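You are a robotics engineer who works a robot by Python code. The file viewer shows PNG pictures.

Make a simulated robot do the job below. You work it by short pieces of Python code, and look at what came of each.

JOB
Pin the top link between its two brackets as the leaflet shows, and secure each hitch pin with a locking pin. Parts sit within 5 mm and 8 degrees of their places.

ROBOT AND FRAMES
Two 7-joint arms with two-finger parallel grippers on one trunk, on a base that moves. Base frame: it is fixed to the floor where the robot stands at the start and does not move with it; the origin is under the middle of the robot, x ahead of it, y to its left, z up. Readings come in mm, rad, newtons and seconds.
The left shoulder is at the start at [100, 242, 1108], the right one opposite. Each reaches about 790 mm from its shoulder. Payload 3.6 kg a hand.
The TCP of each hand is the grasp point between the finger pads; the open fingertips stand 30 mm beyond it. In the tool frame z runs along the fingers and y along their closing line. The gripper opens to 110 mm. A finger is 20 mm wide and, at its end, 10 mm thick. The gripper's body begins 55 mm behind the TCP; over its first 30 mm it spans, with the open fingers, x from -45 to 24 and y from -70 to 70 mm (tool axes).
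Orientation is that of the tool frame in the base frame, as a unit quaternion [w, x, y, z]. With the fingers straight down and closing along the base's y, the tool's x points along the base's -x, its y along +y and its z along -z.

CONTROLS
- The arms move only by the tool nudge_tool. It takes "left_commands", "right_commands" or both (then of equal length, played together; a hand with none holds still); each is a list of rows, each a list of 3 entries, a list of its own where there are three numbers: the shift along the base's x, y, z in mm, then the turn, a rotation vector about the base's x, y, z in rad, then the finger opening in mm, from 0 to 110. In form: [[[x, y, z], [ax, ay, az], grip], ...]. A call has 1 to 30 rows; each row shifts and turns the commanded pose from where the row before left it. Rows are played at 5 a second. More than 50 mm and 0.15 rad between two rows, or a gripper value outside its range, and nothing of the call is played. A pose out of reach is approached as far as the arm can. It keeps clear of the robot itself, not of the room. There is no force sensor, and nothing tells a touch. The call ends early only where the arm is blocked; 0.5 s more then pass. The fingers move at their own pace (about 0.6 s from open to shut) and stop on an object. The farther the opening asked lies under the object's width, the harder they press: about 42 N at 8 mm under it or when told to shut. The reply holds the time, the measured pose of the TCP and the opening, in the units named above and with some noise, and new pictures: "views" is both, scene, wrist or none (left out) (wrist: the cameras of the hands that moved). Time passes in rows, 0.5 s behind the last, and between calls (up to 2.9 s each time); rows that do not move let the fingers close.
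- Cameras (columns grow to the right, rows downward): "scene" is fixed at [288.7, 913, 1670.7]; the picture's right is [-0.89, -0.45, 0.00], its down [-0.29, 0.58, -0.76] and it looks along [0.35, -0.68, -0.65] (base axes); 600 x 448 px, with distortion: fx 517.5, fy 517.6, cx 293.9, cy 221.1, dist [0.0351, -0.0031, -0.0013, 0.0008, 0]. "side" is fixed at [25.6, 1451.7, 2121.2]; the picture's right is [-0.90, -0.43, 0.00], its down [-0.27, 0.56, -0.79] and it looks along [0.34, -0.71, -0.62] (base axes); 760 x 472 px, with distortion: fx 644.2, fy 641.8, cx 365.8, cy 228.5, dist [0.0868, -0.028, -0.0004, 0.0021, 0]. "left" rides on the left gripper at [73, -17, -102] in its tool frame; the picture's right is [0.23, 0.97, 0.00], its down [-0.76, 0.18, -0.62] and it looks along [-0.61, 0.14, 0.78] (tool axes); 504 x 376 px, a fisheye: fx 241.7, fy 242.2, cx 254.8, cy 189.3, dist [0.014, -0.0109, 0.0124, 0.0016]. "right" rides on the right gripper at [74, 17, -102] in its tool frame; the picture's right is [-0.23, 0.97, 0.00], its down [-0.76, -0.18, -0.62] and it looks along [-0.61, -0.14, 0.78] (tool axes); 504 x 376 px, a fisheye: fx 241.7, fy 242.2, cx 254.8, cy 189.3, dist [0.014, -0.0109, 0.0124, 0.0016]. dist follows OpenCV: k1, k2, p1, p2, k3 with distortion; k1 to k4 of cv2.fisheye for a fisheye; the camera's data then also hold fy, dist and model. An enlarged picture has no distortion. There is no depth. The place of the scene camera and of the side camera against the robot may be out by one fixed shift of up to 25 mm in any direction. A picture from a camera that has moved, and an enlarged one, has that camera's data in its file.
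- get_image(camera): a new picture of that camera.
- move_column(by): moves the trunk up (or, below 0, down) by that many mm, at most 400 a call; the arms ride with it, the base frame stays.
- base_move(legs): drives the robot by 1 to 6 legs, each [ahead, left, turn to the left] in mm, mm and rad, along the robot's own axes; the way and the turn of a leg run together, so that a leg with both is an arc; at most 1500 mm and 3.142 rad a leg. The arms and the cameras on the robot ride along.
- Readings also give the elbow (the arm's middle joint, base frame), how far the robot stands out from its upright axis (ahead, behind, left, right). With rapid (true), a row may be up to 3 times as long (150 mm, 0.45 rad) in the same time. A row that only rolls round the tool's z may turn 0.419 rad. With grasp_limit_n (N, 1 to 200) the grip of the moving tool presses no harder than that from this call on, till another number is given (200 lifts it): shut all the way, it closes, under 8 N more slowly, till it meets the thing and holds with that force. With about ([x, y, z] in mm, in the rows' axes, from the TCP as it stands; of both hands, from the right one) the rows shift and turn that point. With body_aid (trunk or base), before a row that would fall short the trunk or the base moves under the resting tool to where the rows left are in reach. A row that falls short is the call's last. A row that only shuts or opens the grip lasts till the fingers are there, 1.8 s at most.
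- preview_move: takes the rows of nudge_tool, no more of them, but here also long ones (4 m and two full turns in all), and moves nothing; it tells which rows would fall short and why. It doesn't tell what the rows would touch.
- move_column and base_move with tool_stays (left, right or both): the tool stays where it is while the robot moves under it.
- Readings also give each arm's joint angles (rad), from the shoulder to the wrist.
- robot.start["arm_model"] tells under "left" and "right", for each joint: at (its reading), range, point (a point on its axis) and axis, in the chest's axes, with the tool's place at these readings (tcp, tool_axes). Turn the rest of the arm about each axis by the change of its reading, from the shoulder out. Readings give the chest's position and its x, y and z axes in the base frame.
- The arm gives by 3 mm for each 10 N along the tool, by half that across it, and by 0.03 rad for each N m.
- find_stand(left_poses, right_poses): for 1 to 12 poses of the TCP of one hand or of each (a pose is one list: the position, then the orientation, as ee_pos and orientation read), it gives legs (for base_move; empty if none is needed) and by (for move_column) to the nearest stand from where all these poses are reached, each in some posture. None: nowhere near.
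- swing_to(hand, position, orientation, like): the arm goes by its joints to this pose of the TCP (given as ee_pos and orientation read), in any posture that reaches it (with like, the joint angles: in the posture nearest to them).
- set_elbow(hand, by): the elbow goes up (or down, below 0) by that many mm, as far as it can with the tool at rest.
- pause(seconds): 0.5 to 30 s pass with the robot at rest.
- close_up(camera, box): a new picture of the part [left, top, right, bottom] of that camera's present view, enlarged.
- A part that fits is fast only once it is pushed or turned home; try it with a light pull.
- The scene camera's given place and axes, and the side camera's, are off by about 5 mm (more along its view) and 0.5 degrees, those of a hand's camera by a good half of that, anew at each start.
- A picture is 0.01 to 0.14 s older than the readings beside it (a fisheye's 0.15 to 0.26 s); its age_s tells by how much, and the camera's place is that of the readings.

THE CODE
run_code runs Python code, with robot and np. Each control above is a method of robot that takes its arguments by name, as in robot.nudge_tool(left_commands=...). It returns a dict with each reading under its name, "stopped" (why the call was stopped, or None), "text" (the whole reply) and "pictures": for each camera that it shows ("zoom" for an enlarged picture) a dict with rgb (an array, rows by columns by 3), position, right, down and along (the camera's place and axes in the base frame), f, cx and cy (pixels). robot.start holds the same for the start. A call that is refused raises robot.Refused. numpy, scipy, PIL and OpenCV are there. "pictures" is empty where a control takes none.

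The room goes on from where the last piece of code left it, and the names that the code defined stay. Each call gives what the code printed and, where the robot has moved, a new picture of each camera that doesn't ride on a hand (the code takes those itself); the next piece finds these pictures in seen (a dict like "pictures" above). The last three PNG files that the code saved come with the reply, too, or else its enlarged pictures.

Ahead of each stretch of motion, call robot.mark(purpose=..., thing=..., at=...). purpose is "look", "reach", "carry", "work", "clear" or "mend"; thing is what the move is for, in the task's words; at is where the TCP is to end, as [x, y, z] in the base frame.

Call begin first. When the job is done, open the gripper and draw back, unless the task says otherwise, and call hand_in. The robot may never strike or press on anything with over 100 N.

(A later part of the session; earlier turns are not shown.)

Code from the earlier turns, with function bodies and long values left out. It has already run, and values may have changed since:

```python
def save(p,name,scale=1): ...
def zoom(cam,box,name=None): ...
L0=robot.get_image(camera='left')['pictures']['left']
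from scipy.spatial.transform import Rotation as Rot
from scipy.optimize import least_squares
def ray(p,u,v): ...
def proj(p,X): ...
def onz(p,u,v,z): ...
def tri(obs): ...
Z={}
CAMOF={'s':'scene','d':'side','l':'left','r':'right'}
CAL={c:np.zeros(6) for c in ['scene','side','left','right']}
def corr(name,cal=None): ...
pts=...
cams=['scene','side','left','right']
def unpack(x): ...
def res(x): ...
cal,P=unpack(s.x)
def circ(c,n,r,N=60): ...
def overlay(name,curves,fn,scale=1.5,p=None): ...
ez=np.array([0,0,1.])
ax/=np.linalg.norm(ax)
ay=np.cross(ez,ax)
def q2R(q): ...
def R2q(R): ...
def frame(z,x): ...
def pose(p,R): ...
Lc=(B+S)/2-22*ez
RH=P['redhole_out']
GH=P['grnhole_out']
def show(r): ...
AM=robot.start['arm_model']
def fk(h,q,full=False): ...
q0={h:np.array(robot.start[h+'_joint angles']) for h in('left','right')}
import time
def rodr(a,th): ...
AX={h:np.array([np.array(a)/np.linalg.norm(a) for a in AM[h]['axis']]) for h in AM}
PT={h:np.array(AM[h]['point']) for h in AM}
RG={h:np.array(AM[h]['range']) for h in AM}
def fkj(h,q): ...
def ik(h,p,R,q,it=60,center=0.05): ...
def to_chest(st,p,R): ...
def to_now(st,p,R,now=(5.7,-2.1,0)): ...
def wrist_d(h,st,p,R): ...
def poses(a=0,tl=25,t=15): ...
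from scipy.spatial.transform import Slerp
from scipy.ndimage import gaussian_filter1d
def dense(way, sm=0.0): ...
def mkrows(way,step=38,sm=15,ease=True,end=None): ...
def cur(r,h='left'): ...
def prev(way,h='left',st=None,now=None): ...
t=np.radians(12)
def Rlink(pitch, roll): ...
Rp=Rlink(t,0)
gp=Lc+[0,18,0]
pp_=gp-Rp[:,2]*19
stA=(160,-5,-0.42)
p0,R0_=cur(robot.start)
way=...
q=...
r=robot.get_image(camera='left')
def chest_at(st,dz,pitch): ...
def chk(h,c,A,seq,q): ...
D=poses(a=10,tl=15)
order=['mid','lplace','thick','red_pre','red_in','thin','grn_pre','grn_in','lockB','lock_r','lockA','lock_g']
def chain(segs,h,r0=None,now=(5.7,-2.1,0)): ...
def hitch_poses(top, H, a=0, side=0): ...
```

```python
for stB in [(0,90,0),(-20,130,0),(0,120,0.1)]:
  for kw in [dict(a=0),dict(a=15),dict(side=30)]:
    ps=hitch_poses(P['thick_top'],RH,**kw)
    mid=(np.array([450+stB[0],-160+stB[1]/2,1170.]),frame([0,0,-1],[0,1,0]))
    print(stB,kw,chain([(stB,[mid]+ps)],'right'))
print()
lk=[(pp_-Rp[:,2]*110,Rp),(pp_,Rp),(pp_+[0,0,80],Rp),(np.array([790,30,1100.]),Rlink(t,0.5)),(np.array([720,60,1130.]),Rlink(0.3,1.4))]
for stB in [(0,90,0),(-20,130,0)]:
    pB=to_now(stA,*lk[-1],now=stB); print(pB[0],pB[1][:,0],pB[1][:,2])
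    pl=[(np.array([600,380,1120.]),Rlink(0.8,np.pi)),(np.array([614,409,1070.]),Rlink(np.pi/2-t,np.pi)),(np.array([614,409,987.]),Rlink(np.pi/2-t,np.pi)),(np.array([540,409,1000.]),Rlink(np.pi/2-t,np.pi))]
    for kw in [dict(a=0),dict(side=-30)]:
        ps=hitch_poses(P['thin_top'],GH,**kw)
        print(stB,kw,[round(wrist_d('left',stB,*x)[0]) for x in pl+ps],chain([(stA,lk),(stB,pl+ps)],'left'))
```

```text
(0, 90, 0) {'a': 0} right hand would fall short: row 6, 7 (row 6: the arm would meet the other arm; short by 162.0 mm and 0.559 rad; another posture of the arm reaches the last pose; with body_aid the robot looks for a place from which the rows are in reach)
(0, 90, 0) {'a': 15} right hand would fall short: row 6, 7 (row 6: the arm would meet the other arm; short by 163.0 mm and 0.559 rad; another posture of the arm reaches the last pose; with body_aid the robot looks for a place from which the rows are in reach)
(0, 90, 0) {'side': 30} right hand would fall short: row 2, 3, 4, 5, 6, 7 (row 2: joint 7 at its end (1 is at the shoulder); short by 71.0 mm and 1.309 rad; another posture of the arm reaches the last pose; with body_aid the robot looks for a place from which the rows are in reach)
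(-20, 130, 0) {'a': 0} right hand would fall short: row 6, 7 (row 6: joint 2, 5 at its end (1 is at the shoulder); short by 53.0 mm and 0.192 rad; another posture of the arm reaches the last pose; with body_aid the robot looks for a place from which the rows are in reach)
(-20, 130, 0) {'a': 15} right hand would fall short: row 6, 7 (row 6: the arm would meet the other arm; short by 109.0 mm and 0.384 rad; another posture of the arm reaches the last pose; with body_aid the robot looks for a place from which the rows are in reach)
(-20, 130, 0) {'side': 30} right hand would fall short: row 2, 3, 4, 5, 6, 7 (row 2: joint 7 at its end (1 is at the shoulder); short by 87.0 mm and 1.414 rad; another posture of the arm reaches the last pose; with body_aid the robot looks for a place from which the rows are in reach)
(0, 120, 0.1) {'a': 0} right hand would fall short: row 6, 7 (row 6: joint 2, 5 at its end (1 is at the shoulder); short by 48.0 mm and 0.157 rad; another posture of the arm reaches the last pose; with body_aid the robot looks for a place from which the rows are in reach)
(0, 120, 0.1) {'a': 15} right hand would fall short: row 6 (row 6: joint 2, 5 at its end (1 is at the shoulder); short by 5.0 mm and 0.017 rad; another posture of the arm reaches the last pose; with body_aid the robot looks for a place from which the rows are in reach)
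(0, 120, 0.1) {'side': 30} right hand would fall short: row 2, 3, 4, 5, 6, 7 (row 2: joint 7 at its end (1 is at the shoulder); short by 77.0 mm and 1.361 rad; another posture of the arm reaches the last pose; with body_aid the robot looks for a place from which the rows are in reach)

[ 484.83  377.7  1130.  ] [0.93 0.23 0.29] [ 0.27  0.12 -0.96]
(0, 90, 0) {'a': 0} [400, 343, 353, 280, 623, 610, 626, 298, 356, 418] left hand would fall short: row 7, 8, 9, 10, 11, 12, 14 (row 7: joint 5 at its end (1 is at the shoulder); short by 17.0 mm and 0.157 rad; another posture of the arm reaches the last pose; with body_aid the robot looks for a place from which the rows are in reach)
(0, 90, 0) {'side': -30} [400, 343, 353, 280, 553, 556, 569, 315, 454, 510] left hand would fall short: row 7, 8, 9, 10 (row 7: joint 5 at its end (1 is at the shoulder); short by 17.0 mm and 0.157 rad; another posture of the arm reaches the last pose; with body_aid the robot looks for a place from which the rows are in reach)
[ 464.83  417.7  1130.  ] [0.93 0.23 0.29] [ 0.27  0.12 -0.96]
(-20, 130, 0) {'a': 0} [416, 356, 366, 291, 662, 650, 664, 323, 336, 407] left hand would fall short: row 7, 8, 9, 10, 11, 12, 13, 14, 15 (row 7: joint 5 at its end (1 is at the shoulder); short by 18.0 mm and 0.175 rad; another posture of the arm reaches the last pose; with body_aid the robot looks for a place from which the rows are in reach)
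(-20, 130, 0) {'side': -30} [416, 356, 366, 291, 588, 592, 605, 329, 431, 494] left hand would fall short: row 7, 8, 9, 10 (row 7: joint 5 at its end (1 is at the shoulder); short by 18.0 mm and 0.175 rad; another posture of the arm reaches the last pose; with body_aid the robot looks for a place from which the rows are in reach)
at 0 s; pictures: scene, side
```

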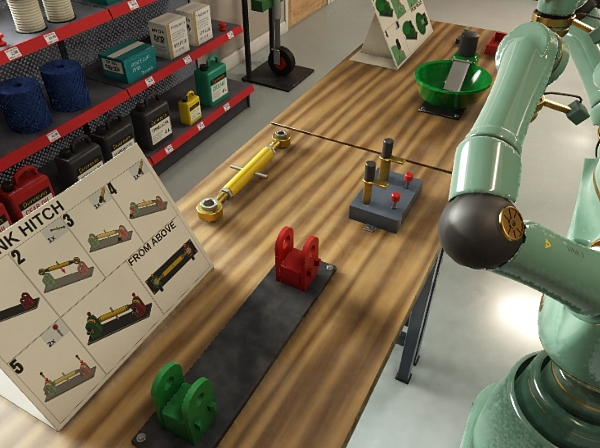

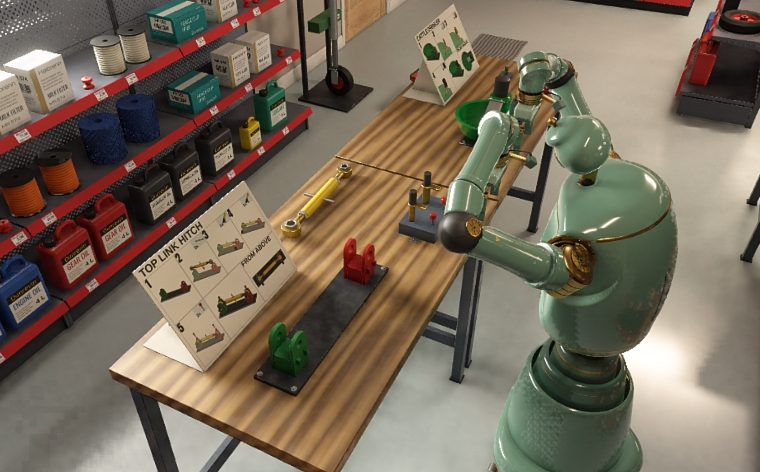

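```python
def wrap(a): return (a+np.pi)%(2*np.pi)-np.pi
def wrist_solve(h,q4,Rc):
    m=AM[h]; R=np.eye(3)
    for i in range(4): R=R@rodr(AX[h][i],q4[i]-m['at'][i])
    W=R.T@Rc@np.linalg.inv(np.array(m['tool_axes']).T)
    a5,a6,a7=AX[h][4:]; z=W@a7; out=[]
    # rot(a5,t5) rot(a6,t6) a7 = z
    c=a5@a6; al=(c*(a6@a7)-a5@z)/(c*c-1); be=(c*(a5@z)-a6@a7)/(c*c-1); n=np.cross(a5,a6)
    g2=(1-al*al-be*be-2*al*be*c)/(n@n)
    if g2<0: return out
    def ang(a,u,v):
        u=u-a*(a@u);v=v-a*(a@v);return np.arctan2(a@np.cross(u,v),u@v)
    for s in(1,-1):
        mid=al*a5+be*a6+s*np.sqrt(g2)*n; t6=ang(a6,a7,mid); t5=ang(a5,mid,z)
        M=(rodr(a5,t5)@rodr(a6,t6)).T@W; u=np.cross(a7,[0,1,0]); t7=ang(a7,u,M@u)
        out.append(wrap(np.array([t5,t6,t7])+np.array(m['at'][4:])))
    return out
def enum(h,st,p,R,q2s=None):
    pc,Rc,c,A=to_chest(st,p,R); w=pc-190*Rc[:,2]; sh=PT[h][1]; d=np.linalg.norm(w-sh); m=AM[h]
    if d>600 or d<243: return []
    es=np.linspace(0.25,2.513,200); W=[PT[h][3]+rodr(AX[h][3],e-m['at'][3])@(PT[h][5]-PT[h][3])-sh for e in es]
    e=np.interp(-d,-np.linalg.norm(W,axis=1),es); w0=PT[h][3]+rodr(AX[h][3],e-m['at'][3])@(PT[h][5]-PT[h][3])-sh
    u=(w-sh)/d; R0=Rot.align_vectors([u],[w0/np.linalg.norm(w0)])[0].as_matrix(); out=[]
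    dn=A.T@(-ez); dn=dn-u*(dn@u); dn/=np.linalg.norm(dn); e0=R0@(PT[h][3]-sh); e0-=u*(e0@u); off=np.arctan2(u@np.cross(e0,dn),e0@dn)
    a1,a2,a3=AX[h][:3]
    def ang(a,u,v):
        u=u-a*(a@u);v=v-a*(a@v);return np.arctan2(a@np.cross(u,v),u@v)
    for sw in np.radians(np.arange(-30,151,15)):
        Rs=rodr(u,off+sw*(1 if h=='left' else -1))@R0; z=Rs@a3
        cc=a1@a2; al=(cc*(a2@a3)-a1@z)/(cc*cc-1); be=(cc*(a1@z)-a2@a3)/(cc*cc-1); n=np.cross(a1,a2); g2=(1-al*al-be*be-2*al*be*cc)/(n@n)
        if g2<0: continue
        for s in(1,-1):
            mid=al*a1+be*a2+s*np.sqrt(g2)*n; t2=ang(a2,a3,mid); t1=ang(a1,mid,z); M=(rodr(a1,t1)@rodr(a2,t2)).T@Rs; uu=np.cross(a3,[0,1,0]); t3=ang(a3,uu,M@uu)
            q4=np.r_[wrap(np.array([t1,t2,t3])+np.array(m['at'][:3])),e]
            if np.any(q4<RG[h][:4,0]) or np.any(q4>RG[h][:4,1]): continue
            for ww in wrist_solve(h,q4,Rc):
                q=np.r_[q4,ww]; mg=np.minimum(q-RG[h][:,0],RG[h][:,1]-q)[[0,1,2,4,5,6]].min()
                out.append((round(np.degrees(sw)),q,mg,c+A@(sh+Rs@(PT[h][3]-sh))))
    return out
def summ(h,st,p,R):
    o=enum(h,st,p,R); f=lambda s:[x[0] for x in o if x[2]>0.08 and np.sign(x[1][5])==s]
    return f"d{wrist_d(h,st,p,R)[0]:.0f} +{f(1)} -{f(-1)}"
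print(summ('left',(5.7,-2.1,0),*cur(robot.start)))
for x in enum('left',(0,90,0),np.array([614,409,987.]),Rlink(np.pi/2-t,np.pi)): print(x)
for st in [(0,90,0),(0,0,0),(0,-80,0),(-40,200,0),(0,200,0.3),(0,0,0.3),(0,100,-0.3)]:
    print(st,'lplace',summ('left',st,np.array([614,409,987.]),Rlink(np.pi/2-t,np.pi)),'|',summ('left',st,np.array([614,409,1060.]),Rlink(np.pi/2-t,np.pi)))
```

```text
d364 +[90, 105, 105, 120, 120] -[]
(-30, array([ 0.72, -0.33,  0.52,  2.09,  0.62, -1.43, -1.82]), np.float64(0.07100203989607362), array([259.41, 245.62, 857.17]))
(-30, array([ 0.72, -0.33,  0.52,  2.09,  2.95,  1.43,  0.5 ]), np.float64(-0.08338508697444924), array([259.41, 245.62, 857.17]))
(-15, array([ 0.63, -0.13,  0.36,  2.09,  0.62, -1.36, -1.6 ]), np.float64(0.2682976720484925), array([240.88, 301.73, 833.47]))
(-15, array([ 0.63, -0.13,  0.36,  2.09,  2.99,  1.36,  0.77]), np.float64(-0.13107562266125283), array([240.88, 301.73, 833.47]))
(0, array([ 0.57,  0.08,  0.21,  2.09,  0.61, -1.29, -1.37]), np.float64(0.47763404953128147), array([225.02, 362.86, 825.38]))
(0, array([0.57, 0.08, 0.21, 2.09, 3.03, 1.29, 1.05]), np.float64(-0.16495104786631076), array([225.02, 362.86, 825.38]))
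(15, array([ 0.54,  0.29,  0.07,  2.09,  0.58, -1.22, -1.14]), np.float64(0.6934919132268473), array([212.92, 424.85, 833.47]))
(15, array([0.54, 0.29, 0.07, 2.09, 3.04, 1.22, 1.33]), np.float64(-0.18174519279732548), array([212.92, 424.85, 833.47]))
(30, array([ 0.54,  0.51, -0.07,  2.09,  0.53, -1.16, -0.89]), np.float64(0.9114772182318549), array([205.39, 483.46, 857.17]))
(30, array([ 0.54,  0.51, -0.07,  2.09,  3.04,  1.16,  1.62]), np.float64(-0.1789408393092713), array([205.39, 483.46, 857.17]))
(45, array([ 0.58,  0.73, -0.24,  2.09,  0.47, -1.1 , -0.63]), np.float64(1.1267218679954638), array([202.95, 534.7 , 894.87]))
(45, array([ 0.58,  0.73, -0.24,  2.09,  3.02,  1.1 ,  1.92]), np.float64(-0.1552570444658028), array([202.95, 534.7 , 894.87]))
(60, array([ 0.69,  0.93, -0.47,  2.09,  0.4 , -1.06, -0.35]), np.float64(1.3310592716280563), array([205.77, 575.09, 944.01]))
(60, array([ 0.69,  0.93, -0.47,  2.09,  2.97,  1.06,  2.22]), np.float64(-0.11134590806024258), array([205.77, 575.09, 944.01]))
(75, array([ 0.95,  1.1 , -0.84,  2.09,  0.33, -1.04, -0.06]), np.float64(1.4617886093892447), array([ 213.65,  601.87, 1001.23]))
(75, array([ 0.95,  1.1 , -0.84,  2.09,  2.91,  1.04,  2.53]), np.float64(-0.05042466081666808), array([ 213.65,  601.87, 1001.23]))
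(90, array([ 1.43,  1.2 , -1.43,  2.09,  0.25, -1.03,  0.24]), np.float64(1.1370493227384741), array([ 226.06,  613.21, 1062.64]))
(90, array([ 1.43,  1.2 , -1.43,  2.09,  2.84,  1.03,  2.83]), np.float64(0.02169727977856306), array([ 226.06,  613.21, 1062.64]))
(105, array([ 2.  ,  1.16, -2.1 ,  2.09,  0.19, -1.05,  0.55]), np.float64(0.46791162660118113), array([ 242.15,  608.34, 1124.05]))
(105, array([ 2.  ,  1.16, -2.1 ,  2.09,  2.76,  1.05,  3.12]), np.float64(-0.12130070683639449), array([ 242.15,  608.34, 1124.05]))
(105, array([-1.14,  1.99,  1.04,  2.09,  0.19, -1.05,  0.55]), np.float64(0.009728320503867405), array([ 242.15,  608.34, 1124.05]))
(105, array([-1.14,  1.99,  1.04,  2.09,  2.76,  1.05,  3.12]), np.float64(-0.12130070683639538), array([ 242.15,  608.34, 1124.05]))
(120, array([ 2.34,  1.01, -2.54,  2.09,  0.14, -1.09,  0.85]), np.float64(0.021427027663901033), array([ 260.83,  587.6 , 1181.27]))
(120, array([ 2.34,  1.01, -2.54,  2.09,  2.69,  1.09, -2.88]), np.float64(0.021427027663901033), array([ 260.83,  587.6 , 1181.27]))
(120, array([-0.8 ,  2.14,  0.6 ,  2.09,  0.14, -1.09,  0.85]), np.float64(0.34951472437698916), array([ 260.83,  587.6 , 1181.27]))
(120, array([-0.8 ,  2.14,  0.6 ,  2.09,  2.69,  1.09, -2.88]), np.float64(0.12416311055815532), array([ 260.83,  587.6 , 1181.27]))
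(135, array([-0.64,  2.33,  0.33,  2.09,  0.11, -1.14,  1.15]), np.float64(0.2338055387666782), array([ 280.82,  552.39, 1230.41]))
(135, array([-0.64,  2.33,  0.33,  2.09,  2.63,  1.14, -2.61]), np.float64(0.23300474649432568), array([ 280.82,  552.39, 1230.41]))
(150, array([-0.58,  2.54,  0.14,  2.09,  0.1 , -1.2 ,  1.44]), np.float64(0.021622077070657664), array([ 300.76,  505.12, 1268.11]))
(150, array([-0.58,  2.54,  0.14,  2.09,  2.58,  1.2 , -2.36]), np.float64(0.021622077070657664), array([ 300.76,  505.12, 1268.11]))
(0, 90, 0) lplace d353 +[120, 135] -[-15, 0, 15, 30, 45, 60, 75, 90, 105, 120, 135] | d343 +[-30] -[-30, -15, 0, 15, 30, 45, 60, 75, 90, 105, 105, 120, 135]
(0, 0, 0) lplace d382 +[120, 135, 150] -[-30, -15, 0, 15, 30, 45, 60, 75, 90, 105, 105, 120, 135, 150] | d374 +[135, 150] -[-30, -15, 0, 15, 30, 45, 60, 75, 90, 105, 120, 135, 150]
(0, -80, 0) lplace d423 +[15, 30, 45, 60, 75, 105, 105, 120, 135, 150] -[-30, -15, 0, 15, 30, 45, 60, 75, 90, 105, 105, 120, 135, 150] | d415 +[15, 30, 45, 60, 75, 90, 120, 135, 150] -[-30, -15, 0, 15, 30, 45, 60, 75, 90, 105, 120, 135, 150]
(-40, 200, 0) lplace d385 +[-15, 0, 15, 30, 45, 60, 75, 90] -[-15, 0, 15, 30, 45, 60, 75, 90, 105, 120, 120] | d376 +[-15, 0, 15, 30] -[-15, 0, 15, 30, 45, 60, 75, 90, 105, 105, 120, 120]
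(0, 200, 0.3) lplace d422 +[0, 15, 30, 45, 60, 75] -[0, 15, 30, 45, 60, 75, 90, 105, 120, 135] | d414 +[0, 15, 30] -[0, 15, 30, 45, 60, 75, 90, 105, 120, 135]
(0, 0, 0.3) lplace d444 +[120, 120] -[-15, 0, 15, 30, 45, 60, 75, 90, 105, 120, 120] | d437 +[] -[-15, 0, 15, 30, 45, 60, 75, 90, 105, 120, 120]
(0, 100, -0.3) lplace d298 +[120, 135, 150] -[-30, -15, 0, 15, 30, 45, 60, 75, 90, 90, 105, 120, 135, 150] | d287 +[-30, 135, 150] -[-30, -15, 0, 15, 30, 45, 60, 75, 75, 90, 105, 120, 135, 150]
at 0 s; pictures: none, as the robot has not moved
```

```python
def summ(h,st,p,R):
    o=enum(h,st,p,R); g=[x for x in o if x[2]>0.15 and x[1][5]>0 and x[1][0]>-0.3]
    return f"d{wrist_d(h,st,p,R)[0]:.0f} "+(f"sw{g[0][0]}..{g[-1][0]} j5 {g[len(g)//2][1][4]:.1f} j6 {g[len(g)//2][1][5]:.1f} j7 {g[len(g)//2][1][6]:.1f}" if g else 'NONE')
for stB in [(0,-120,0),(-60,-60,-0.42),(0,-100,-0.42),(-30,-100,-0.25),(40,-130,-0.42)]:
    print(stB)
    print('  lplace',summ('left',stB,np.array([614,409,987.]),Rlink(np.pi/2-t,np.pi)),'|',summ('left',stB,np.array([614,409,1060.]),Rlink(np.pi/2-t,np.pi)))
    for nm,top,H,kw in [('red',P['thick_top'],RH,dict(side=-45)),('red',P['thick_top'],RH,dict(side=-30)),('grn',P['thin_top'],GH,dict(a=0)),('grn',P['thin_top'],GH,dict(a=15))]:
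        ps=hitch_poses(top,H,**kw); print('  ',nm,kw,' | '.join(summ('left',stB,*ps[i]) for i in (1,3,4,5)))
```

```text
(0, -120, 0)
  lplace d448 sw15..105 j5 -2.3 j6 0.5 j7 1.5 | d440 sw15..150 j5 -2.3 j6 0.5 j7 1.8
   red {'side': -45} d501 sw30..135 j5 -1.3 j6 1.2 j7 2.0 | d333 sw15..135 j5 -1.7 j6 1.0 j7 1.9 | d379 sw-15..150 j5 -1.1 j6 1.0 j7 0.1 | d451 sw-15..105 j5 -1.3 j6 1.1 j7 0.1
   red {'side': -30} d515 sw45..135 j5 -1.6 j6 1.5 j7 2.1 | d311 sw45..120 j5 -1.9 j6 1.0 j7 2.3 | d329 sw-15..150 j5 0.1 j6 0.3 j7 -0.6 | d401 sw-15..105 j5 -1.5 j6 0.7 j7 0.5
   grn {'a': 0} d517 sw75..135 j5 -1.9 j6 1.9 j7 0.3 | d343 sw60..135 j5 -1.8 j6 1.0 j7 0.4 | d539 sw-30..150 j5 -1.2 j6 1.0 j7 -1.6 | d581 sw-30..120 j5 -1.1 j6 0.9 j7 -1.7
   grn {'a': 15} d566 sw90..135 j5 -1.6 j6 2.1 j7 -0.1 | d385 sw60..120 j5 -2.0 j6 1.6 j7 0.1 | d532 sw0..150 j5 -1.0 j6 0.8 j7 -1.4 | d575 sw-15..105 j5 -1.6 j6 1.0 j7 -1.4
(-60, -60, -0.42)
  lplace d425 sw15..150 j5 -2.4 j6 0.4 j7 1.9 | d417 sw15..150 j5 -2.3 j6 0.5 j7 1.9
   red {'side': -45} d471 sw30..120 j5 -1.7 j6 1.4 j7 2.2 | d303 sw15..135 j5 -1.7 j6 1.0 j7 2.0 | d361 sw-15..150 j5 -0.3 j6 0.8 j7 -0.5 | d428 sw-15..150 j5 -0.6 j6 0.8 j7 -0.2
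   red {'side': -30} d486 sw45..120 j5 -1.6 j6 1.5 j7 2.2 | d282 sw45..120 j5 -2.0 j6 1.0 j7 2.4 | d312 sw-15..150 j5 0.6 j6 0.5 j7 -1.2 | d378 sw-15..150 j5 -0.7 j6 0.3 j7 0.1
   grn {'a': 0} d488 sw75..120 j5 -1.8 j6 1.9 j7 0.4 | d319 sw60..105 j5 -2.0 j6 1.2 j7 0.3 | d529 sw-15..150 j5 -0.5 j6 0.8 j7 -1.9 | d566 sw-30..150 j5 -0.8 j6 0.8 j7 -1.8
   grn {'a': 15} d537 sw90..120 j5 -1.8 j6 2.2 j7 0.1 | d360 sw60..120 j5 -1.9 j6 1.6 j7 0.1 | d521 sw0..150 j5 -1.0 j6 0.9 j7 -1.4 | d560 sw-15..150 j5 -0.9 j6 0.8 j7 -1.4
(0, -100, -0.42)
  lplace d415 sw0..150 j5 -2.1 j6 0.1 j7 1.9 | d406 sw15..150 j5 -1.9 j6 0.5 j7 1.5
   red {'side': -45} d405 sw30..105 j5 -1.7 j6 1.3 j7 2.3 | d262 sw15..120 j5 -1.5 j6 1.0 j7 1.8 | d366 sw0..150 j5 0.1 j6 1.1 j7 -1.1 | d417 sw-15..150 j5 -0.7 j6 1.0 j7 -0.2
   red {'side': -30} d418 sw45..105 j5 -1.9 j6 1.7 j7 2.3 | d236 NONE | d319 sw-15..150 j5 -1.9 j6 1.8 j7 0.2 | d366 sw-15..150 j5 -0.0 j6 0.5 j7 -0.5
   grn {'a': 0} d421 sw75..105 j5 -2.1 j6 2.1 j7 0.5 | d303 sw45..90 j5 -2.0 j6 1.4 j7 0.0 | d555 sw-15..150 j5 -0.6 j6 1.1 j7 -2.0 | d578 sw-30..150 j5 -0.8 j6 1.1 j7 -1.9
   grn {'a': 15} d470 sw90..120 j5 -1.7 j6 2.1 j7 0.3 | d339 sw60..105 j5 -1.8 j6 1.5 j7 -0.1 | d546 sw0..150 j5 -0.9 j6 1.1 j7 -1.6 | d571 sw-15..150 j5 -0.9 j6 1.0 j7 -1.6
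(-30, -100, -0.25)
  lplace d435 sw0..150 j5 -2.3 j6 0.4 j7 1.8 | d427 sw15..150 j5 -2.2 j6 0.5 j7 1.8
   red {'side': -45} d473 sw30..120 j5 -1.6 j6 1.4 j7 2.1 | d310 sw15..135 j5 -1.7 j6 1.0 j7 1.9 | d372 sw-15..150 j5 -0.7 j6 0.9 j7 -0.2 | d438 sw-15..150 j5 -1.0 j6 1.0 j7 0.0
   red {'side': -30} d486 sw45..120 j5 -1.6 j6 1.5 j7 2.2 | d287 sw45..120 j5 -1.9 j6 1.0 j7 2.3 | d322 sw-15..150 j5 -0.1 j6 0.4 j7 -0.5 | d388 sw-15..150 j5 -1.2 j6 0.6 j7 0.4
   grn {'a': 0} d489 sw75..120 j5 -1.8 j6 1.9 j7 0.4 | d328 sw45..120 j5 -2.0 j6 1.2 j7 0.3 | d541 sw-15..150 j5 -0.5 j6 0.9 j7 -1.9 | d577 sw-30..150 j5 -1.1 j6 1.0 j7 -1.7
   grn {'a': 15} d538 sw90..120 j5 -1.8 j6 2.2 j7 0.0 | d369 sw60..120 j5 -1.9 j6 1.6 j7 0.1 | d533 sw0..150 j5 -0.9 j6 0.9 j7 -1.5 | d571 sw-15..150 j5 -0.9 j6 0.9 j7 -1.5
(40, -130, -0.42)
  lplace d418 sw0..150 j5 -1.0 j6 0.2 j7 0.8 | d410 sw0..150 j5 -1.6 j6 0.5 j7 1.2
   red {'side': -45} d361 sw30..135 j5 -1.7 j6 1.3 j7 2.4 | d245 sw15..105 j5 -1.3 j6 1.0 j7 1.7 | d381 sw0..150 j5 -1.6 j6 1.9 j7 -0.1 | d419 sw-15..150 j5 -0.4 j6 1.0 j7 -0.5
   red {'side': -30} d372 sw45..105 j5 -1.9 j6 1.7 j7 2.4 | d216 NONE | d336 sw0..30 j5 -1.9 j6 2.0 j7 0.1 | d369 sw-15..150 j5 0.3 j6 0.7 j7 -0.9
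   grn {'a': 0} d377 sw75..120 j5 -1.8 j6 1.8 j7 0.6 | d304 sw30..60 j5 -2.3 j6 2.0 j7 -0.4 | d580 sw-15..135 j5 -1.0 j6 1.4 j7 -2.0 | d595 sw-30..120 j5 -1.2 j6 1.4 j7 -2.0
   grn {'a': 15} d426 sw75..105 j5 -2.0 j6 2.3 j7 0.3 | d336 sw45..75 j5 -2.2 j6 2.1 j7 -0.4 | d571 sw0..150 j5 -0.9 j6 1.3 j7 -1.8 | d587 sw-15..150 j5 -0.9 j6 1.2 j7 -1.8
at 0 s; pictures: none, as the robot has not moved
```

```python
Rq=Rlink(np.pi/2-t,np.pi)
for stB in [(0,-110,0),(-20,-100,-0.15),(-60,-60,-0.42)]:
    pB=to_now(stA,*lk[-1],now=stB); print(stB,pB[0],pB[1][:,0],pB[1][:,2])
    pl=[(np.array([610,330,1120.]),Rlink(0.8,np.pi)),(np.array([614,409,1060.]),Rq),(np.array([614,409,987.]),Rq),(np.array([550,409,1000.]),Rq),(np.array([540,200,1120.]),Rlink(0.6,2.5))]
    ps=hitch_poses(P['thick_top'],RH,side=-40); ps2=hitch_poses(P['thin_top'],GH,a=10)
    back=(ps[-1][0]-ps[-1][1][:,2]*60,ps[-1][1])
    print('  ',chain([(stA,lk),(stB,pl+ps)],'left'))
    print('  ',chain([(stA,lk[:1]),(stB,ps[:1]+ps[3:]+[back]+ps2)],'left'))
```

```text
(0, -110, 0) [ 484.83  177.7  1130.  ] [0.93 0.23 0.29] [ 0.27  0.12 -0.96]
   every row is in reach
   every row is in reach
(-20, -100, -0.15) [ 502.37  112.01 1130.  ] [0.95 0.09 0.29] [ 0.28  0.08 -0.96]
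   every row is in reach
   every row is in reach
(-60, -60, -0.42) [ 500.    5. 1130.] [ 0.94 -0.17  0.29] [ 0.3   0.   -0.96]
   every row is in reach
   left hand would fall short: row 2, 3, 4, 5, 6, 7, 8, 9, 10, 11, 12 (row 2: joint 7 at its end (1 is at the shoulder); short by 25.0 mm and 0.873 rad; another posture of the arm reaches the last pose; with body_aid the robot looks for a place from which the rows are in reach)
at 0 s; pictures: scene, side
```

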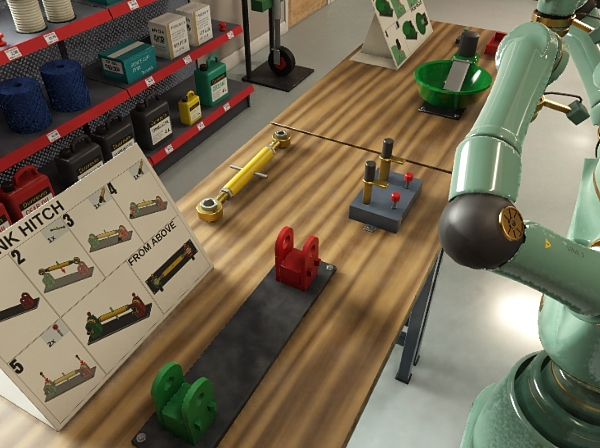

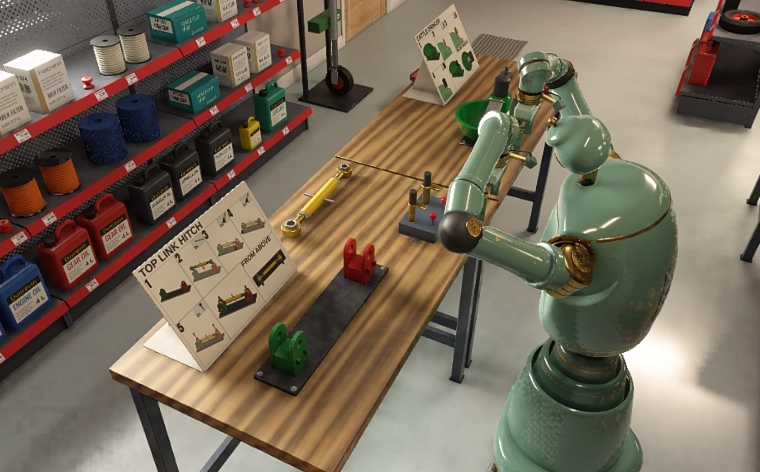

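```python
def leg_to(r,st):
    x,y,h=r['robot x, y, heading']; d=rodr(ez,-h)[:2,:2]@np.array([st[0]-x,st[1]-y]); th=st[2]-h
    if abs(th)>1e-4:
        V=np.array([[np.sin(th),-(1-np.cos(th))],[1-np.cos(th),np.sin(th)]])/th; d=np.linalg.solve(V,d)
    return [float(d[0]),float(d[1]),float(th)]
stA=(155,-25,-0.40)
lg=leg_to(robot.start,stA); print(lg)
robot.mark(purpose='reach',thing='top link',at=[float(a) for a in pp_])
r=robot.base_move(legs=[lg]); print(r['text']); RD=r
```

```text
[151.88400458502466, 7.2661506698120215, -0.4]
time_s: 2.6
left_ee_pos: [498.7, -22.4, 1186.9]
left_orientation: [0.0, 0.199, 0.98, 0.0]
left_grip_width: 109.9
left_joint angles: [2.426, 0.642, -1.271, 2.042, -1.679, 2.395, -2.436]
left_elbow: [593.4, 227.6, 1273.8]
right_ee_pos: [380.2, -282.8, 1218.3]
right_orientation: [-0.001, 0.201, 0.98, 0.0]
right_grip_width: 110.2
right_joint angles: [2.524, 0.665, -1.3, 1.97, -1.679, 2.485, -2.562]
right_elbow: [259.8, -515.5, 1288.4]
trunk travel left (down, up): [-225.0, 538.0]
robot x, y, heading: [153.2, -24.9, -0.399]
stands out: [388.0, 318.0, 475.0, 480.0]
chest position: [223.8, -55.4, 1112.4]
chest axes: [[0.8971, -0.3815, -0.2228], [0.3913, 0.9203, -0.0001], [0.2051, -0.0871, 0.9749]]
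at 3 s; pictures: scene, side
```

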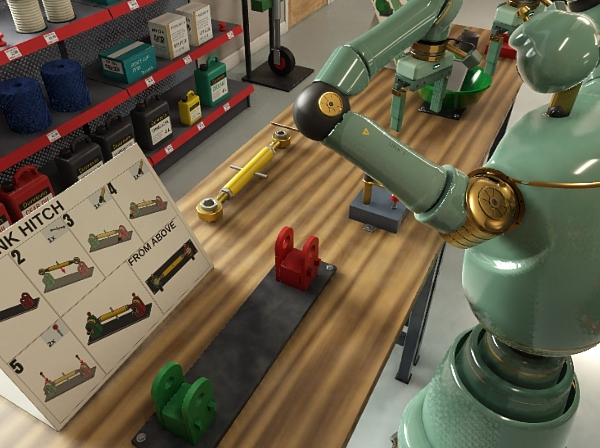

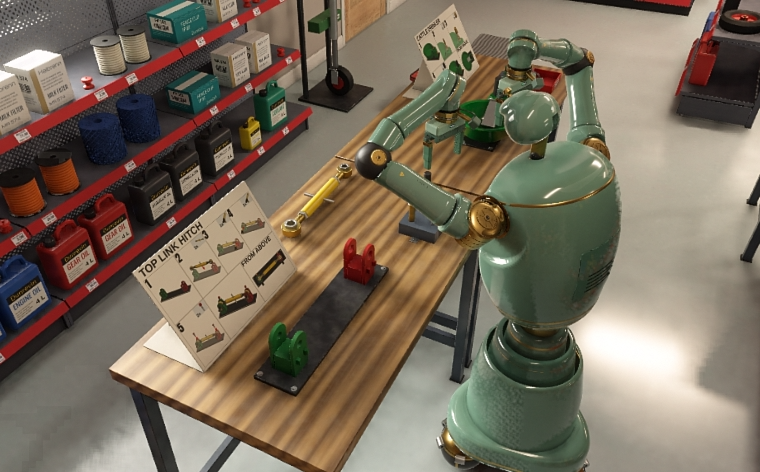

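```python
Z['l_1']=robot.get_image(camera='left')['pictures']['left']; Z['r_1']=robot.get_image(camera='right')['pictures']['right']
save(Z['l_1'],'a.png',2); save(Z['r_1'],'b.png',2)
print(Z['l_1']['position'],Z['r_1']['position'])
```

```text
[ 422.8   -8.8 1291.6] [ 320.2 -238.7 1320.4]
at 3 s; pictures: a.png, b.png
```

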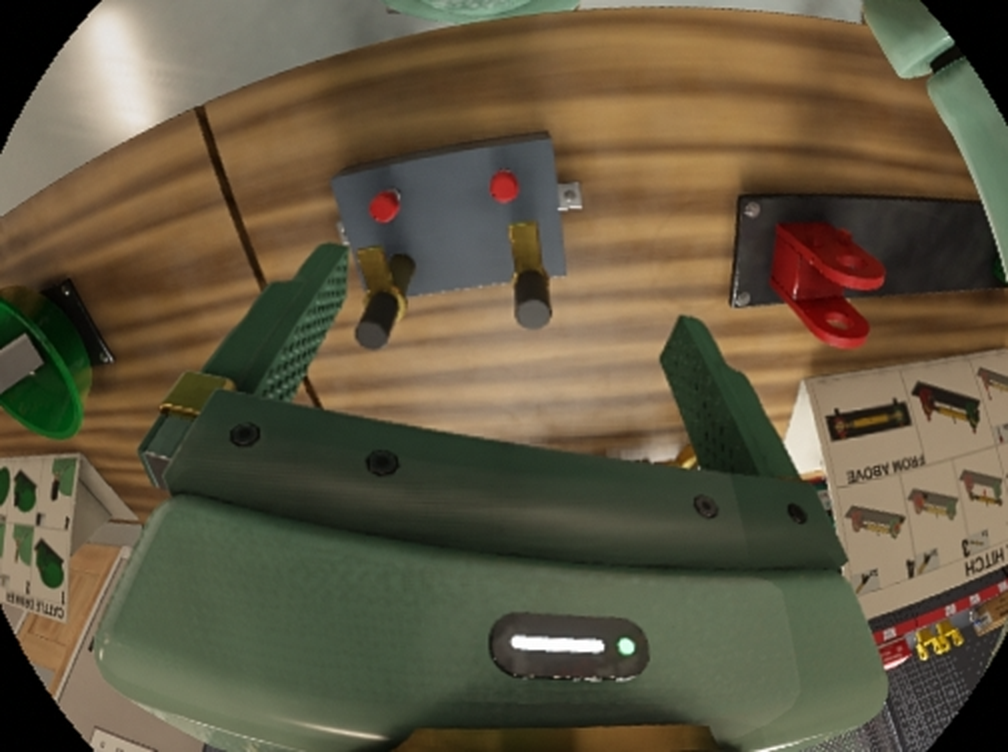

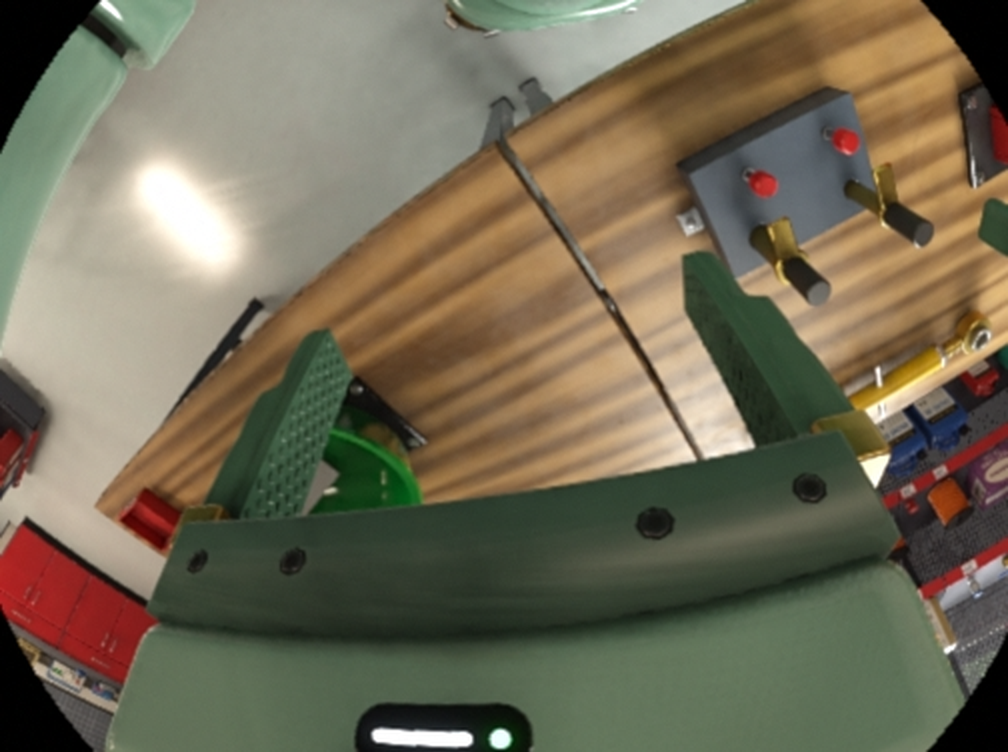

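```python
Z['l1_blk']=zoom('left',[160,58,298,182],'a.png')
Z['l1_red']=zoom('left',[360,90,450,180],'b.png')
Z['r1_blk']=zoom('right',[332,35,475,160],'c.png')
```

```text
at 3 s; pictures: a.png, b.png, c.png
```

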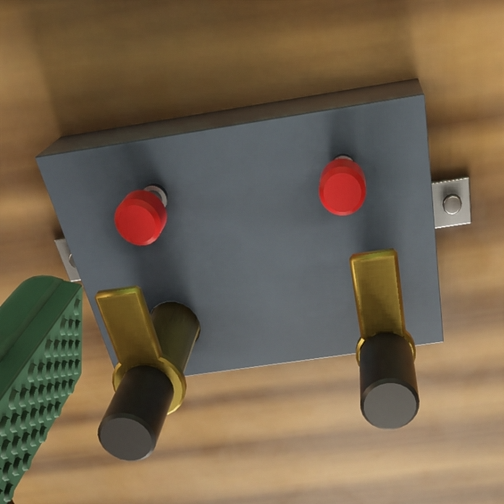

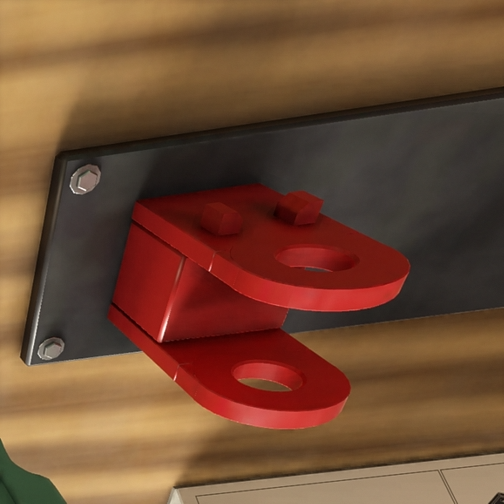

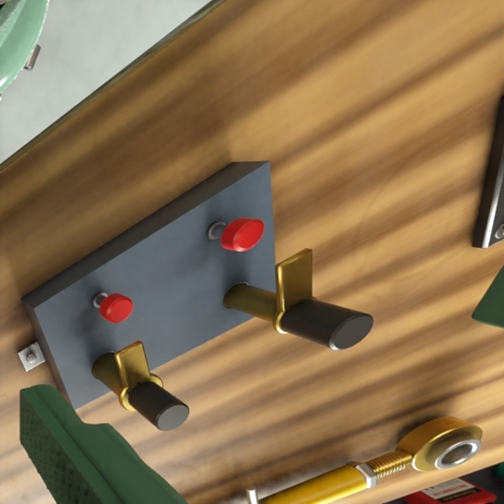

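```python
Z['r1_link']=zoom('right',[420,145,504,220],'a.png')
Z['s1_hand']=zoom('scene',[380,45,470,140],'b.png')
Z['l1_leaf']=zoom('left',[395,170,504,305],'c.png')
for k in ['l1_blk','l1_red','r1_blk','r1_link']: print(Z[k]['position'],Z[k]['f'])
```

```text
[ 422.8   -8.8 1291.6] 762.9
[ 422.8   -8.8 1291.6] 775.8
[ 320.2 -238.7 1320.4] 413.1
[ 320.2 -238.7 1320.4] 613.5
at 3 s; pictures: a.png, b.png, c.png
```

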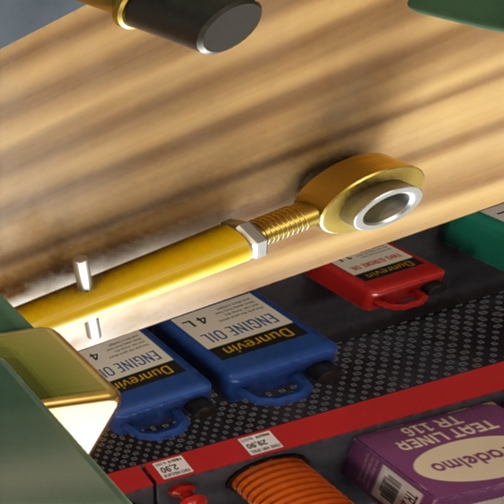

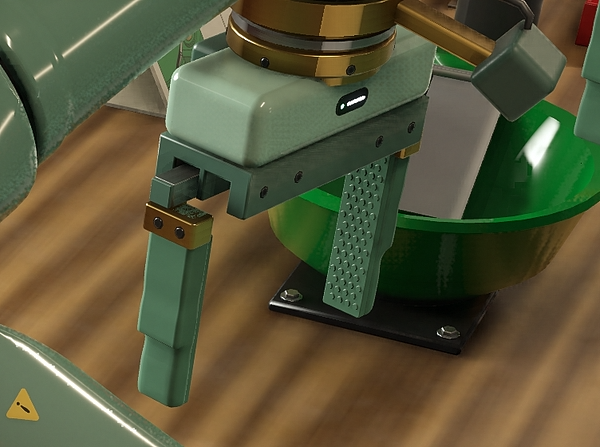

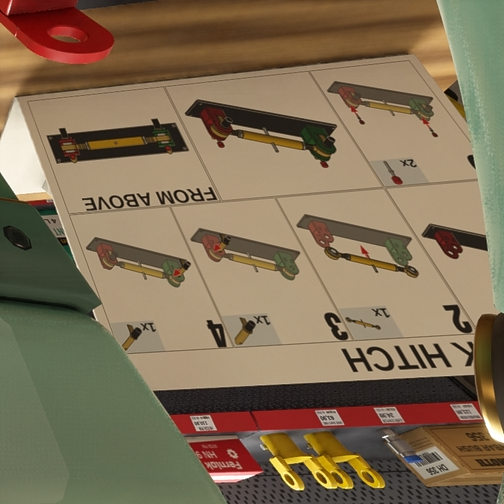

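```python
Z['l1_f1']=zoom('left',[145,110,195,160],'a.png')
Z['l1_f2']=zoom('left',[320,145,370,195],'b.png')
p1,R1=cur(RD); W=109.9
tipc=lambda p,R,w:[np.array([p+R@np.array([x,s*w/2,z]) for x,z in [(-10,-20),(-10,30),(10,30),(10,-20)]]) for s in(1,-1)]
overlay('l1_f1',tipc(p1,R1,W),'a.png',1.5,p=Z['l1_f1']);overlay('l1_f2',tipc(p1,R1,W),'b.png',1.5,p=Z['l1_f2']);overlay('s1_hand',tipc(p1,R1,W),'c.png',1.5)
Rm=np.array([Z['l_1']['right'],Z['l_1']['down'],Z['l_1']['along']]).T
print(R1.T@(Z['l_1']['position']-p1)); print((R1.T@Rm).round(4).tolist())
p0,R0_=cur(robot.start);Rm=np.array([L0['right'],L0['down'],L0['along']]).T
print(R0_.T@(L0['position']-p0)); print((R0_.T@Rm).round(4).tolist())
```

```text
[  75.19  -17.08 -104.7 ]
[[0.2271, -0.7621, -0.6063], [0.9738, 0.177, 0.1423], [-0.0011, -0.6227, 0.7824]]
[  73.87  -16.6  -103.6 ]
[[0.2242, -0.7625, -0.6069], [0.9746, 0.176, 0.1391], [0.0007, -0.6226, 0.7825]]
at 3 s; pictures: a.png, b.png, c.png
```

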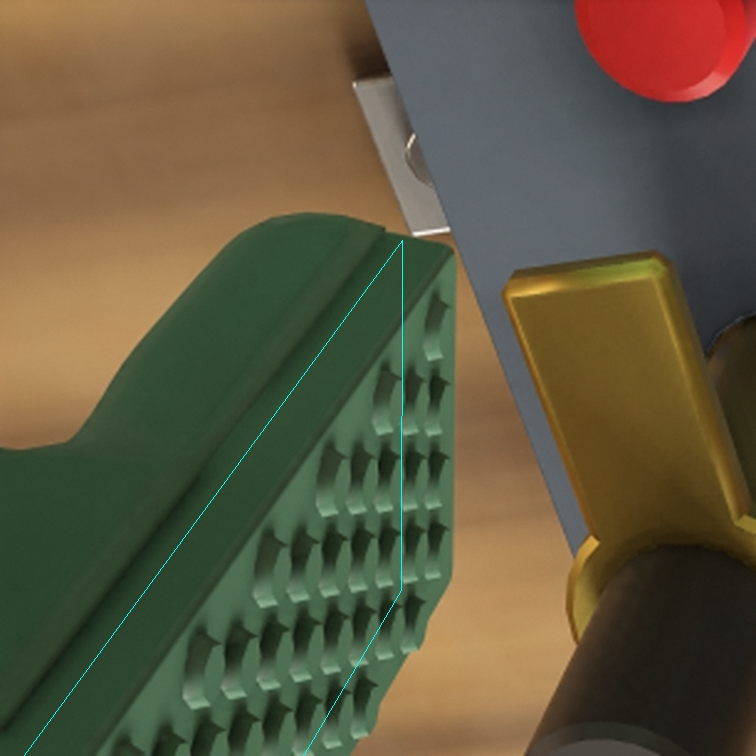

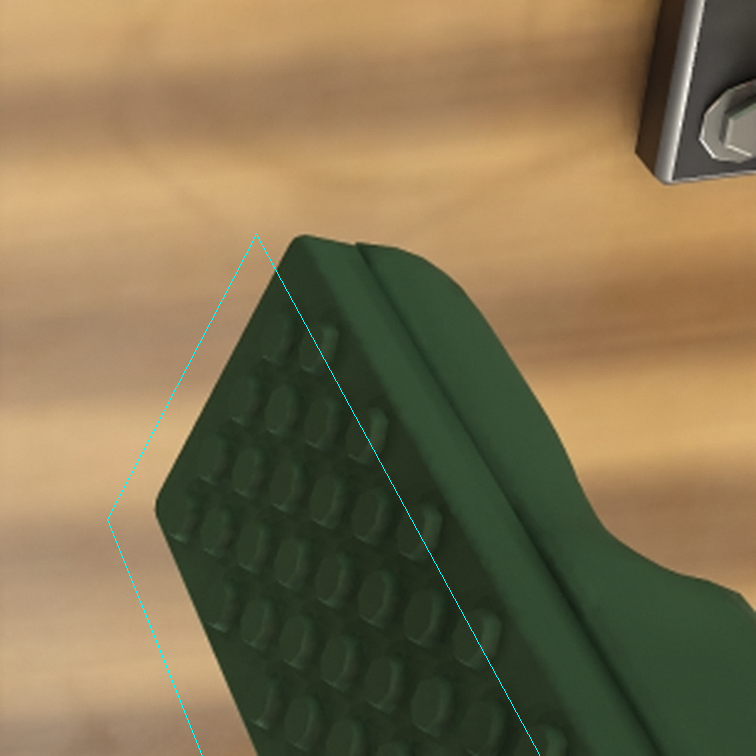

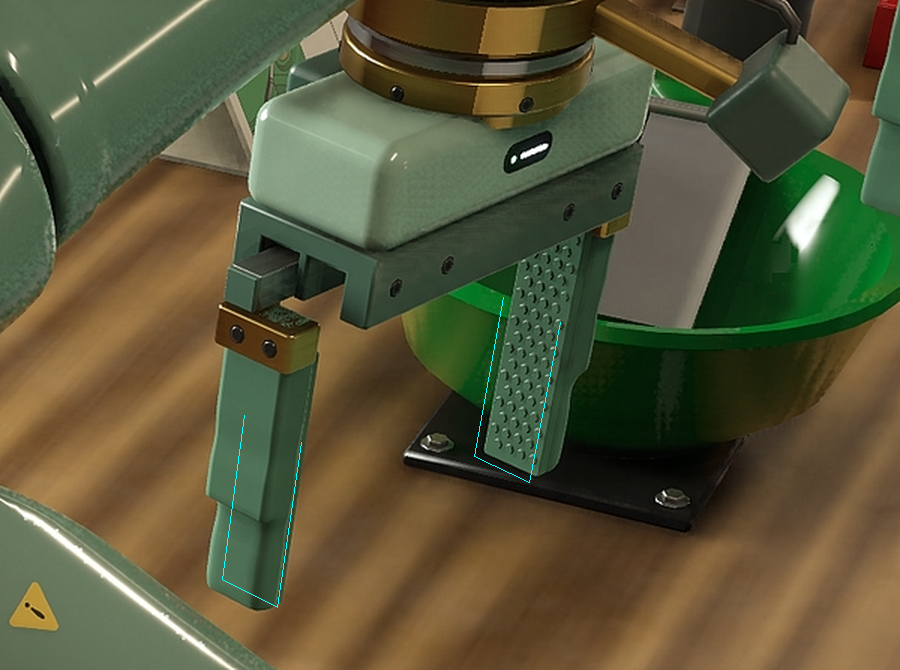

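```python
def corr(name,cal=None):
    cal=cal or CAL
    p=Z[name]; c=CAMOF[name[0]]; k=cal[c]; stop=name.split('_')[0]
    if '_R' not in p:
        U,_,Vt=np.linalg.svd(np.array([p['right'],p['down'],p['along']]).T); p['_R']=U@Vt
    Rm=p['_R']; q=dict(p); pos=np.array(p['position'])+Rm@k[:3]
    if c in('scene','side'): pos=pos+cal['S']
    R2=Rm@Rot.from_rotvec(k[3:]*1e-3).as_matrix()
    if stop in cal and c in('left','right'):
        pos=pos+cal[stop][:3]; R2=Rot.from_rotvec(cal[stop][3:]*1e-3).as_matrix()@R2
    q.update(position=pos,right=R2[:,0],down=R2[:,1],along=R2[:,2]); return q
MOUNT_p=np.array([73.4,-17,-102.5]); MOUNT_R=Rot.from_matrix(np.array([[0.2256,-0.7623,-0.6066],[0.9742,0.1765,0.1407],[0,-0.6226,0.7825]])).as_matrix()
def toolcam(name,cal=None):
    cal=cal or CAL; p=dict(Z[name]); k=cal['left']; R2=MOUNT_R@Rot.from_rotvec(k[3:]*1e-3).as_matrix()
    p.update(position=MOUNT_p+MOUNT_R@k[:3],right=R2[:,0],down=R2[:,1],along=R2[:,2]); return p
def add(k,*o): pts.setdefault(k,[]).extend(o)
add('thin_top',('l1_blk',389,405),('r1_blk',351,331)); add('thick_top',('l1_blk',126,439),('r1_blk',173,417))
add('knobA',('l1_blk',342.5,193),('r1_blk',247,234)); add('knobB',('l1_blk',138,222),('r1_blk',118,310))
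add('c1',('l1_blk',37,157),('r1_blk',32,309)); add('c1b',('l1_blk',62,136),('r1_blk',22,298)); add('c3',('l1_blk',443,341))
add('c4',('l1_blk',423,95),('r1_blk',269,161),('s_blk',357,386),('d_blk',432,386)); add('c4b',('l1_blk',417,79),('r1_blk',232,162),('s_blk',348,442),('d_blk',428,440))
add('tab',('l1_blk',452,204)); add('bolt1',('l1_red',87,180)); add('rb2',('l1_red',137,201)); add('rb1',('l1_red',258,183))
add('redhole_out',('l1_red',317,256)); add('redhole_far_in',('l1_red',267,376))
add('big',('s_big',264.5,176),('d_link',239,358),('r1_link',388,207)); add('small',('s_small',312,141),('d_link',520,55))
FING=[('l1_f1',[9.8,-55,30],303.3,166.7),('l1_f1',[-9.8,-55,30],302,390),('l1_f2',[9.8,55,30],198,155.3),('l1_f2',[-9.8,55,30],102.7,340)]
KNOWN=[('s1_hand',p1+R1@np.array([0,-55,30]),339,309.5,3)]
EQZ=[('thin_top','thick_top'),('knobA','knobB'),('c1','c2'),('c1','c3'),('c1','c4'),('c1b','c3b'),('c1b','c4b'),('bolt1','bolt2'),('bolt1','bolt3'),('rb1','rb2'),('redhole_out','redhole_far_in'),('grnhole_out','grnhole_far_in'),('redhole_out','grnhole_out'),('big','small')]
def BA(verbose=True,extra=None):
    global P
    names=list(pts); used=sorted({a for k in names for a,_,_ in pts[k]}|{k[0] for k in KNOWN})
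    stops=sorted({a.split('_')[0] for a in used if a[0] in'lr'}); keys=cams+stops
    X0=np.array([P[k] if k in P else tri([(corr(a),u,v) for a,u,v in pts[k]])[0] for k in names]); n=6*len(keys)
    byimg={a:[(i,u,v) for i,k in enumerate(names) for b,u,v in pts[k] if b==a] for a in used}
    def unpack(x):
        cal={c:x[6*i:6*i+6] for i,c in enumerate(keys)}; cal['S']=x[n:n+3]; return cal,x[n+3:].reshape(-1,3)
    def res(x,lab=None):
        cal,X=unpack(x); Q=dict(zip(names,X)); r=[]
        C={a:corr(a,cal) for a in used}
        for a in used:
            o=np.array(byimg[a])
            if len(o)==0: continue
            e=(proj(C[a],X[o[:,0].astype(int)])-o[:,1:]); r+=list(e.ravel()/1.0)
            if lab is not None: lab+=[(a,names[int(i)],ee) for i,ee in zip(o[:,0],e)]
        for a,Y,u,v in FING: r+=list((proj(toolcam(a,cal),Y)[0]-[u,v])/4)
        for a,Y,u,v,s in KNOWN: r+=list((proj(C[a],Y)[0]-[u,v])/s)
        for c in ['scene','side']: r+=list(cal[c]/[4,4,7,6,6,6])
        for c in ['left','right']: r+=list(cal[c]/[2.5,2.5,3,5,5,5])
        for c in stops: r+=list(cal[c]/[0.8,0.8,0.8,1.5,1.5,1.5])
        r+=list(cal['S']/12)
        r+=[(Q[a][2]-Q[b][2])/0.3 for a,b in EQZ]
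        for a in('c1','c3','c4'): r+=list((Q[a]-Q[a+'b'])[:2]/0.3)
        r.append((Q['big'][2]-Q['c1b'][2]-44)/1.0); r.append((np.linalg.norm(Q['big']-Q['small'])-np.linalg.norm(Q['redhole_out']-Q['grnhole_out']))/0.3)
        if extra: r+=extra(Q)
        return np.array(r)
    x0=np.r_[np.concatenate([CAL.get(c,np.zeros(6)) for c in keys]),CAL['S'],X0.ravel()]
    s=least_squares(res,x0,loss='soft_l1',max_nfev=30); cal,X=unpack(s.x); CAL.update(cal); P=dict(zip(names,X))
    lab=[];res(s.x,lab); sd=np.sqrt(np.diag(np.linalg.inv(s.jac.T@s.jac)))[n+3:].reshape(-1,3)
    if verbose:
        for k,v in cal.items(): print(k,v)
        print('rms',np.sqrt(np.mean(s.fun**2)),'outliers',[(a,k,e) for a,k,e in lab if np.abs(e).max()>2.5])
        for k,d in zip(names,sd): print(k,P[k],d)
t0=time.time();BA();print(time.time()-t0)
```

```text
scene [-1.9  -2.78  1.04  5.62 -0.37  2.21]
side [ 1.58  3.13 -0.1   2.03 -1.6   3.83]
left [-1.88  0.57 -3.47  2.23 -0.84  2.31]
right [ 1.85 -2.12  5.23  5.42  1.6   1.33]
l [-0.21 -0.15  0.18  0.01  0.49 -0.13]
l1 [ 0.3  -0.    0.17 -0.07 -0.32  0.09]
r [-0.05  0.22 -0.07  0.24  0.56  0.94]
r1 [ 0.04 -0.08 -0.18 -0.08 -0.23 -0.94]
S [ 3.02 -0.01 -3.73]
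rms 0.601678712871061 outliers [('r1_blk', 'c1', array([ 2.73, -1.28]))]
thin_top [ 580.48  -22.11 1028.68] [1.19 0.9  1.31]
thick_top [ 577.25 -132.08 1028.68] [1.21 1.13 1.32]
knobA [515.94 -30.65 958.45] [1.06 0.92 1.54]
knobB [ 512.86 -120.17  958.4 ] [1.06 1.07 1.54]
c1 [ 486.85 -167.75  920.57] [1.05 1.21 1.65]
c1b [ 486.96 -167.73  881.21] [1.07 1.22 1.8 ]
c2 [ 603.86 -171.35  920.63] [1.55 1.39 1.67]
c3 [610.91   6.86 920.62] [1.4  0.96 1.66]
c3b [610.94   6.91 881.17] [1.42 0.98 1.82]
tab [551.98  20.85 886.46] [1.25 0.96 1.87]
bolt1 [578.83 189.64 896.  ] [1.39 1.07 1.79]
bolt2 [593.7  663.45 895.94] [2.01 2.89 1.82]
bolt3 [689.04 660.76 896.01] [2.33 2.89 1.82]
rb1 [595.95 276.01 894.01] [1.52 1.34 1.8 ]
rb2 [594.58 217.58 893.99] [1.47 1.2  1.81]
redhole_out [594.58 247.16 981.56] [1.43 1.25 1.49]
redhole_far_in [651.81 245.23 981.45] [1.61 1.28 1.5 ]
grnhole_out [605.96 605.29 981.52] [1.94 2.61 1.51]
grnhole_far_in [662.89 603.79 981.52] [2.12 2.61 1.54]
c4 [492.19  10.07 920.58] [1.04 0.84 1.66]
c4b [492.17  10.13 881.21] [1.06 0.85 1.81]
big [905.01 152.24 924.85] [2.78 1.54 1.9 ]
small [ 905.21 -206.01  924.76] [2.75 2.1  1.91]
6.662017583847046
at 3 s; pictures: none, as the robot has not moved
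```

```python
LOG=[(cur(robot.start),L0),(cur(RD),Z['l_1'])]
CMD=[*cur(RD),110.0]
def go(way,step=38,sm=15,views='none',pre=True,**kw):
    global RD,CMD
    w=[tuple(CMD)]+[(np.array(p,float),R,g) for p,R,g in way]
    rows,pp,rr=mkrows(w,step,sm)
    assert len(rows)<=30,len(rows)
    if pre:
        tx=robot.preview_move(left_commands=rows)['text']
        if 'every row' not in tx: print('NOT MOVED:',tx); return None
    r=robot.nudge_tool(left_commands=rows,views=views,**kw); RD=r; CMD=[pp[-1],rr[-1],rows[-1][2]]
    status(len(rows)); return r
def status(n=None):
    p,R=cur(RD); print('rows',n,'t',RD['time_s'],'stopped',RD['stopped'],'tcp',p,'-cmd',p-CMD[0],'rot(mrad)',1e3*Rot.from_matrix(R@CMD[1].T).as_rotvec(),'grip',RD['left_grip_width']); print(' q',RD['left_joint angles'],'elbow',RD['left_elbow'],'chest',RD['chest position'])
    if RD['stopped'] or 'short' in RD['text']: print(RD['text'])
def snap(name,fn=None,scale=2):
    p=robot.get_image(camera='left')['pictures']['left']; Z[name]=p; LOG.append((cur(RD),p))
    if fn: save(p,fn,scale)
    return p
Lc=(P['big']+P['small'])/2-22*ez
gp=Lc+[0,18,0]; pp_=gp-Rp[:,2]*19
pre_=pp_-Rp[:,2]*75
go([(np.array([800,-12,1110.]),rodr(ez,-0.35)@Rp,70),(pre_,Rp,52)],sm=40)
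snap('l2_0','a.png')
```

```text
rows 18 t 7.8 stopped None tcp [885.5  -8.3 997.2] -cmd [-0.06  0.58  2.45] rot(mrad) [ 3.92 -1.72  3.26] grip 52.0
 q [1.913, 0.609, -1.515, 1.105, -2.337, 1.943, -1.314] elbow [646.6, 195.2, 1143.0] chest [223.9, -55.6, 1111.0]
at 8 s; pictures: scene, side, a.png
```

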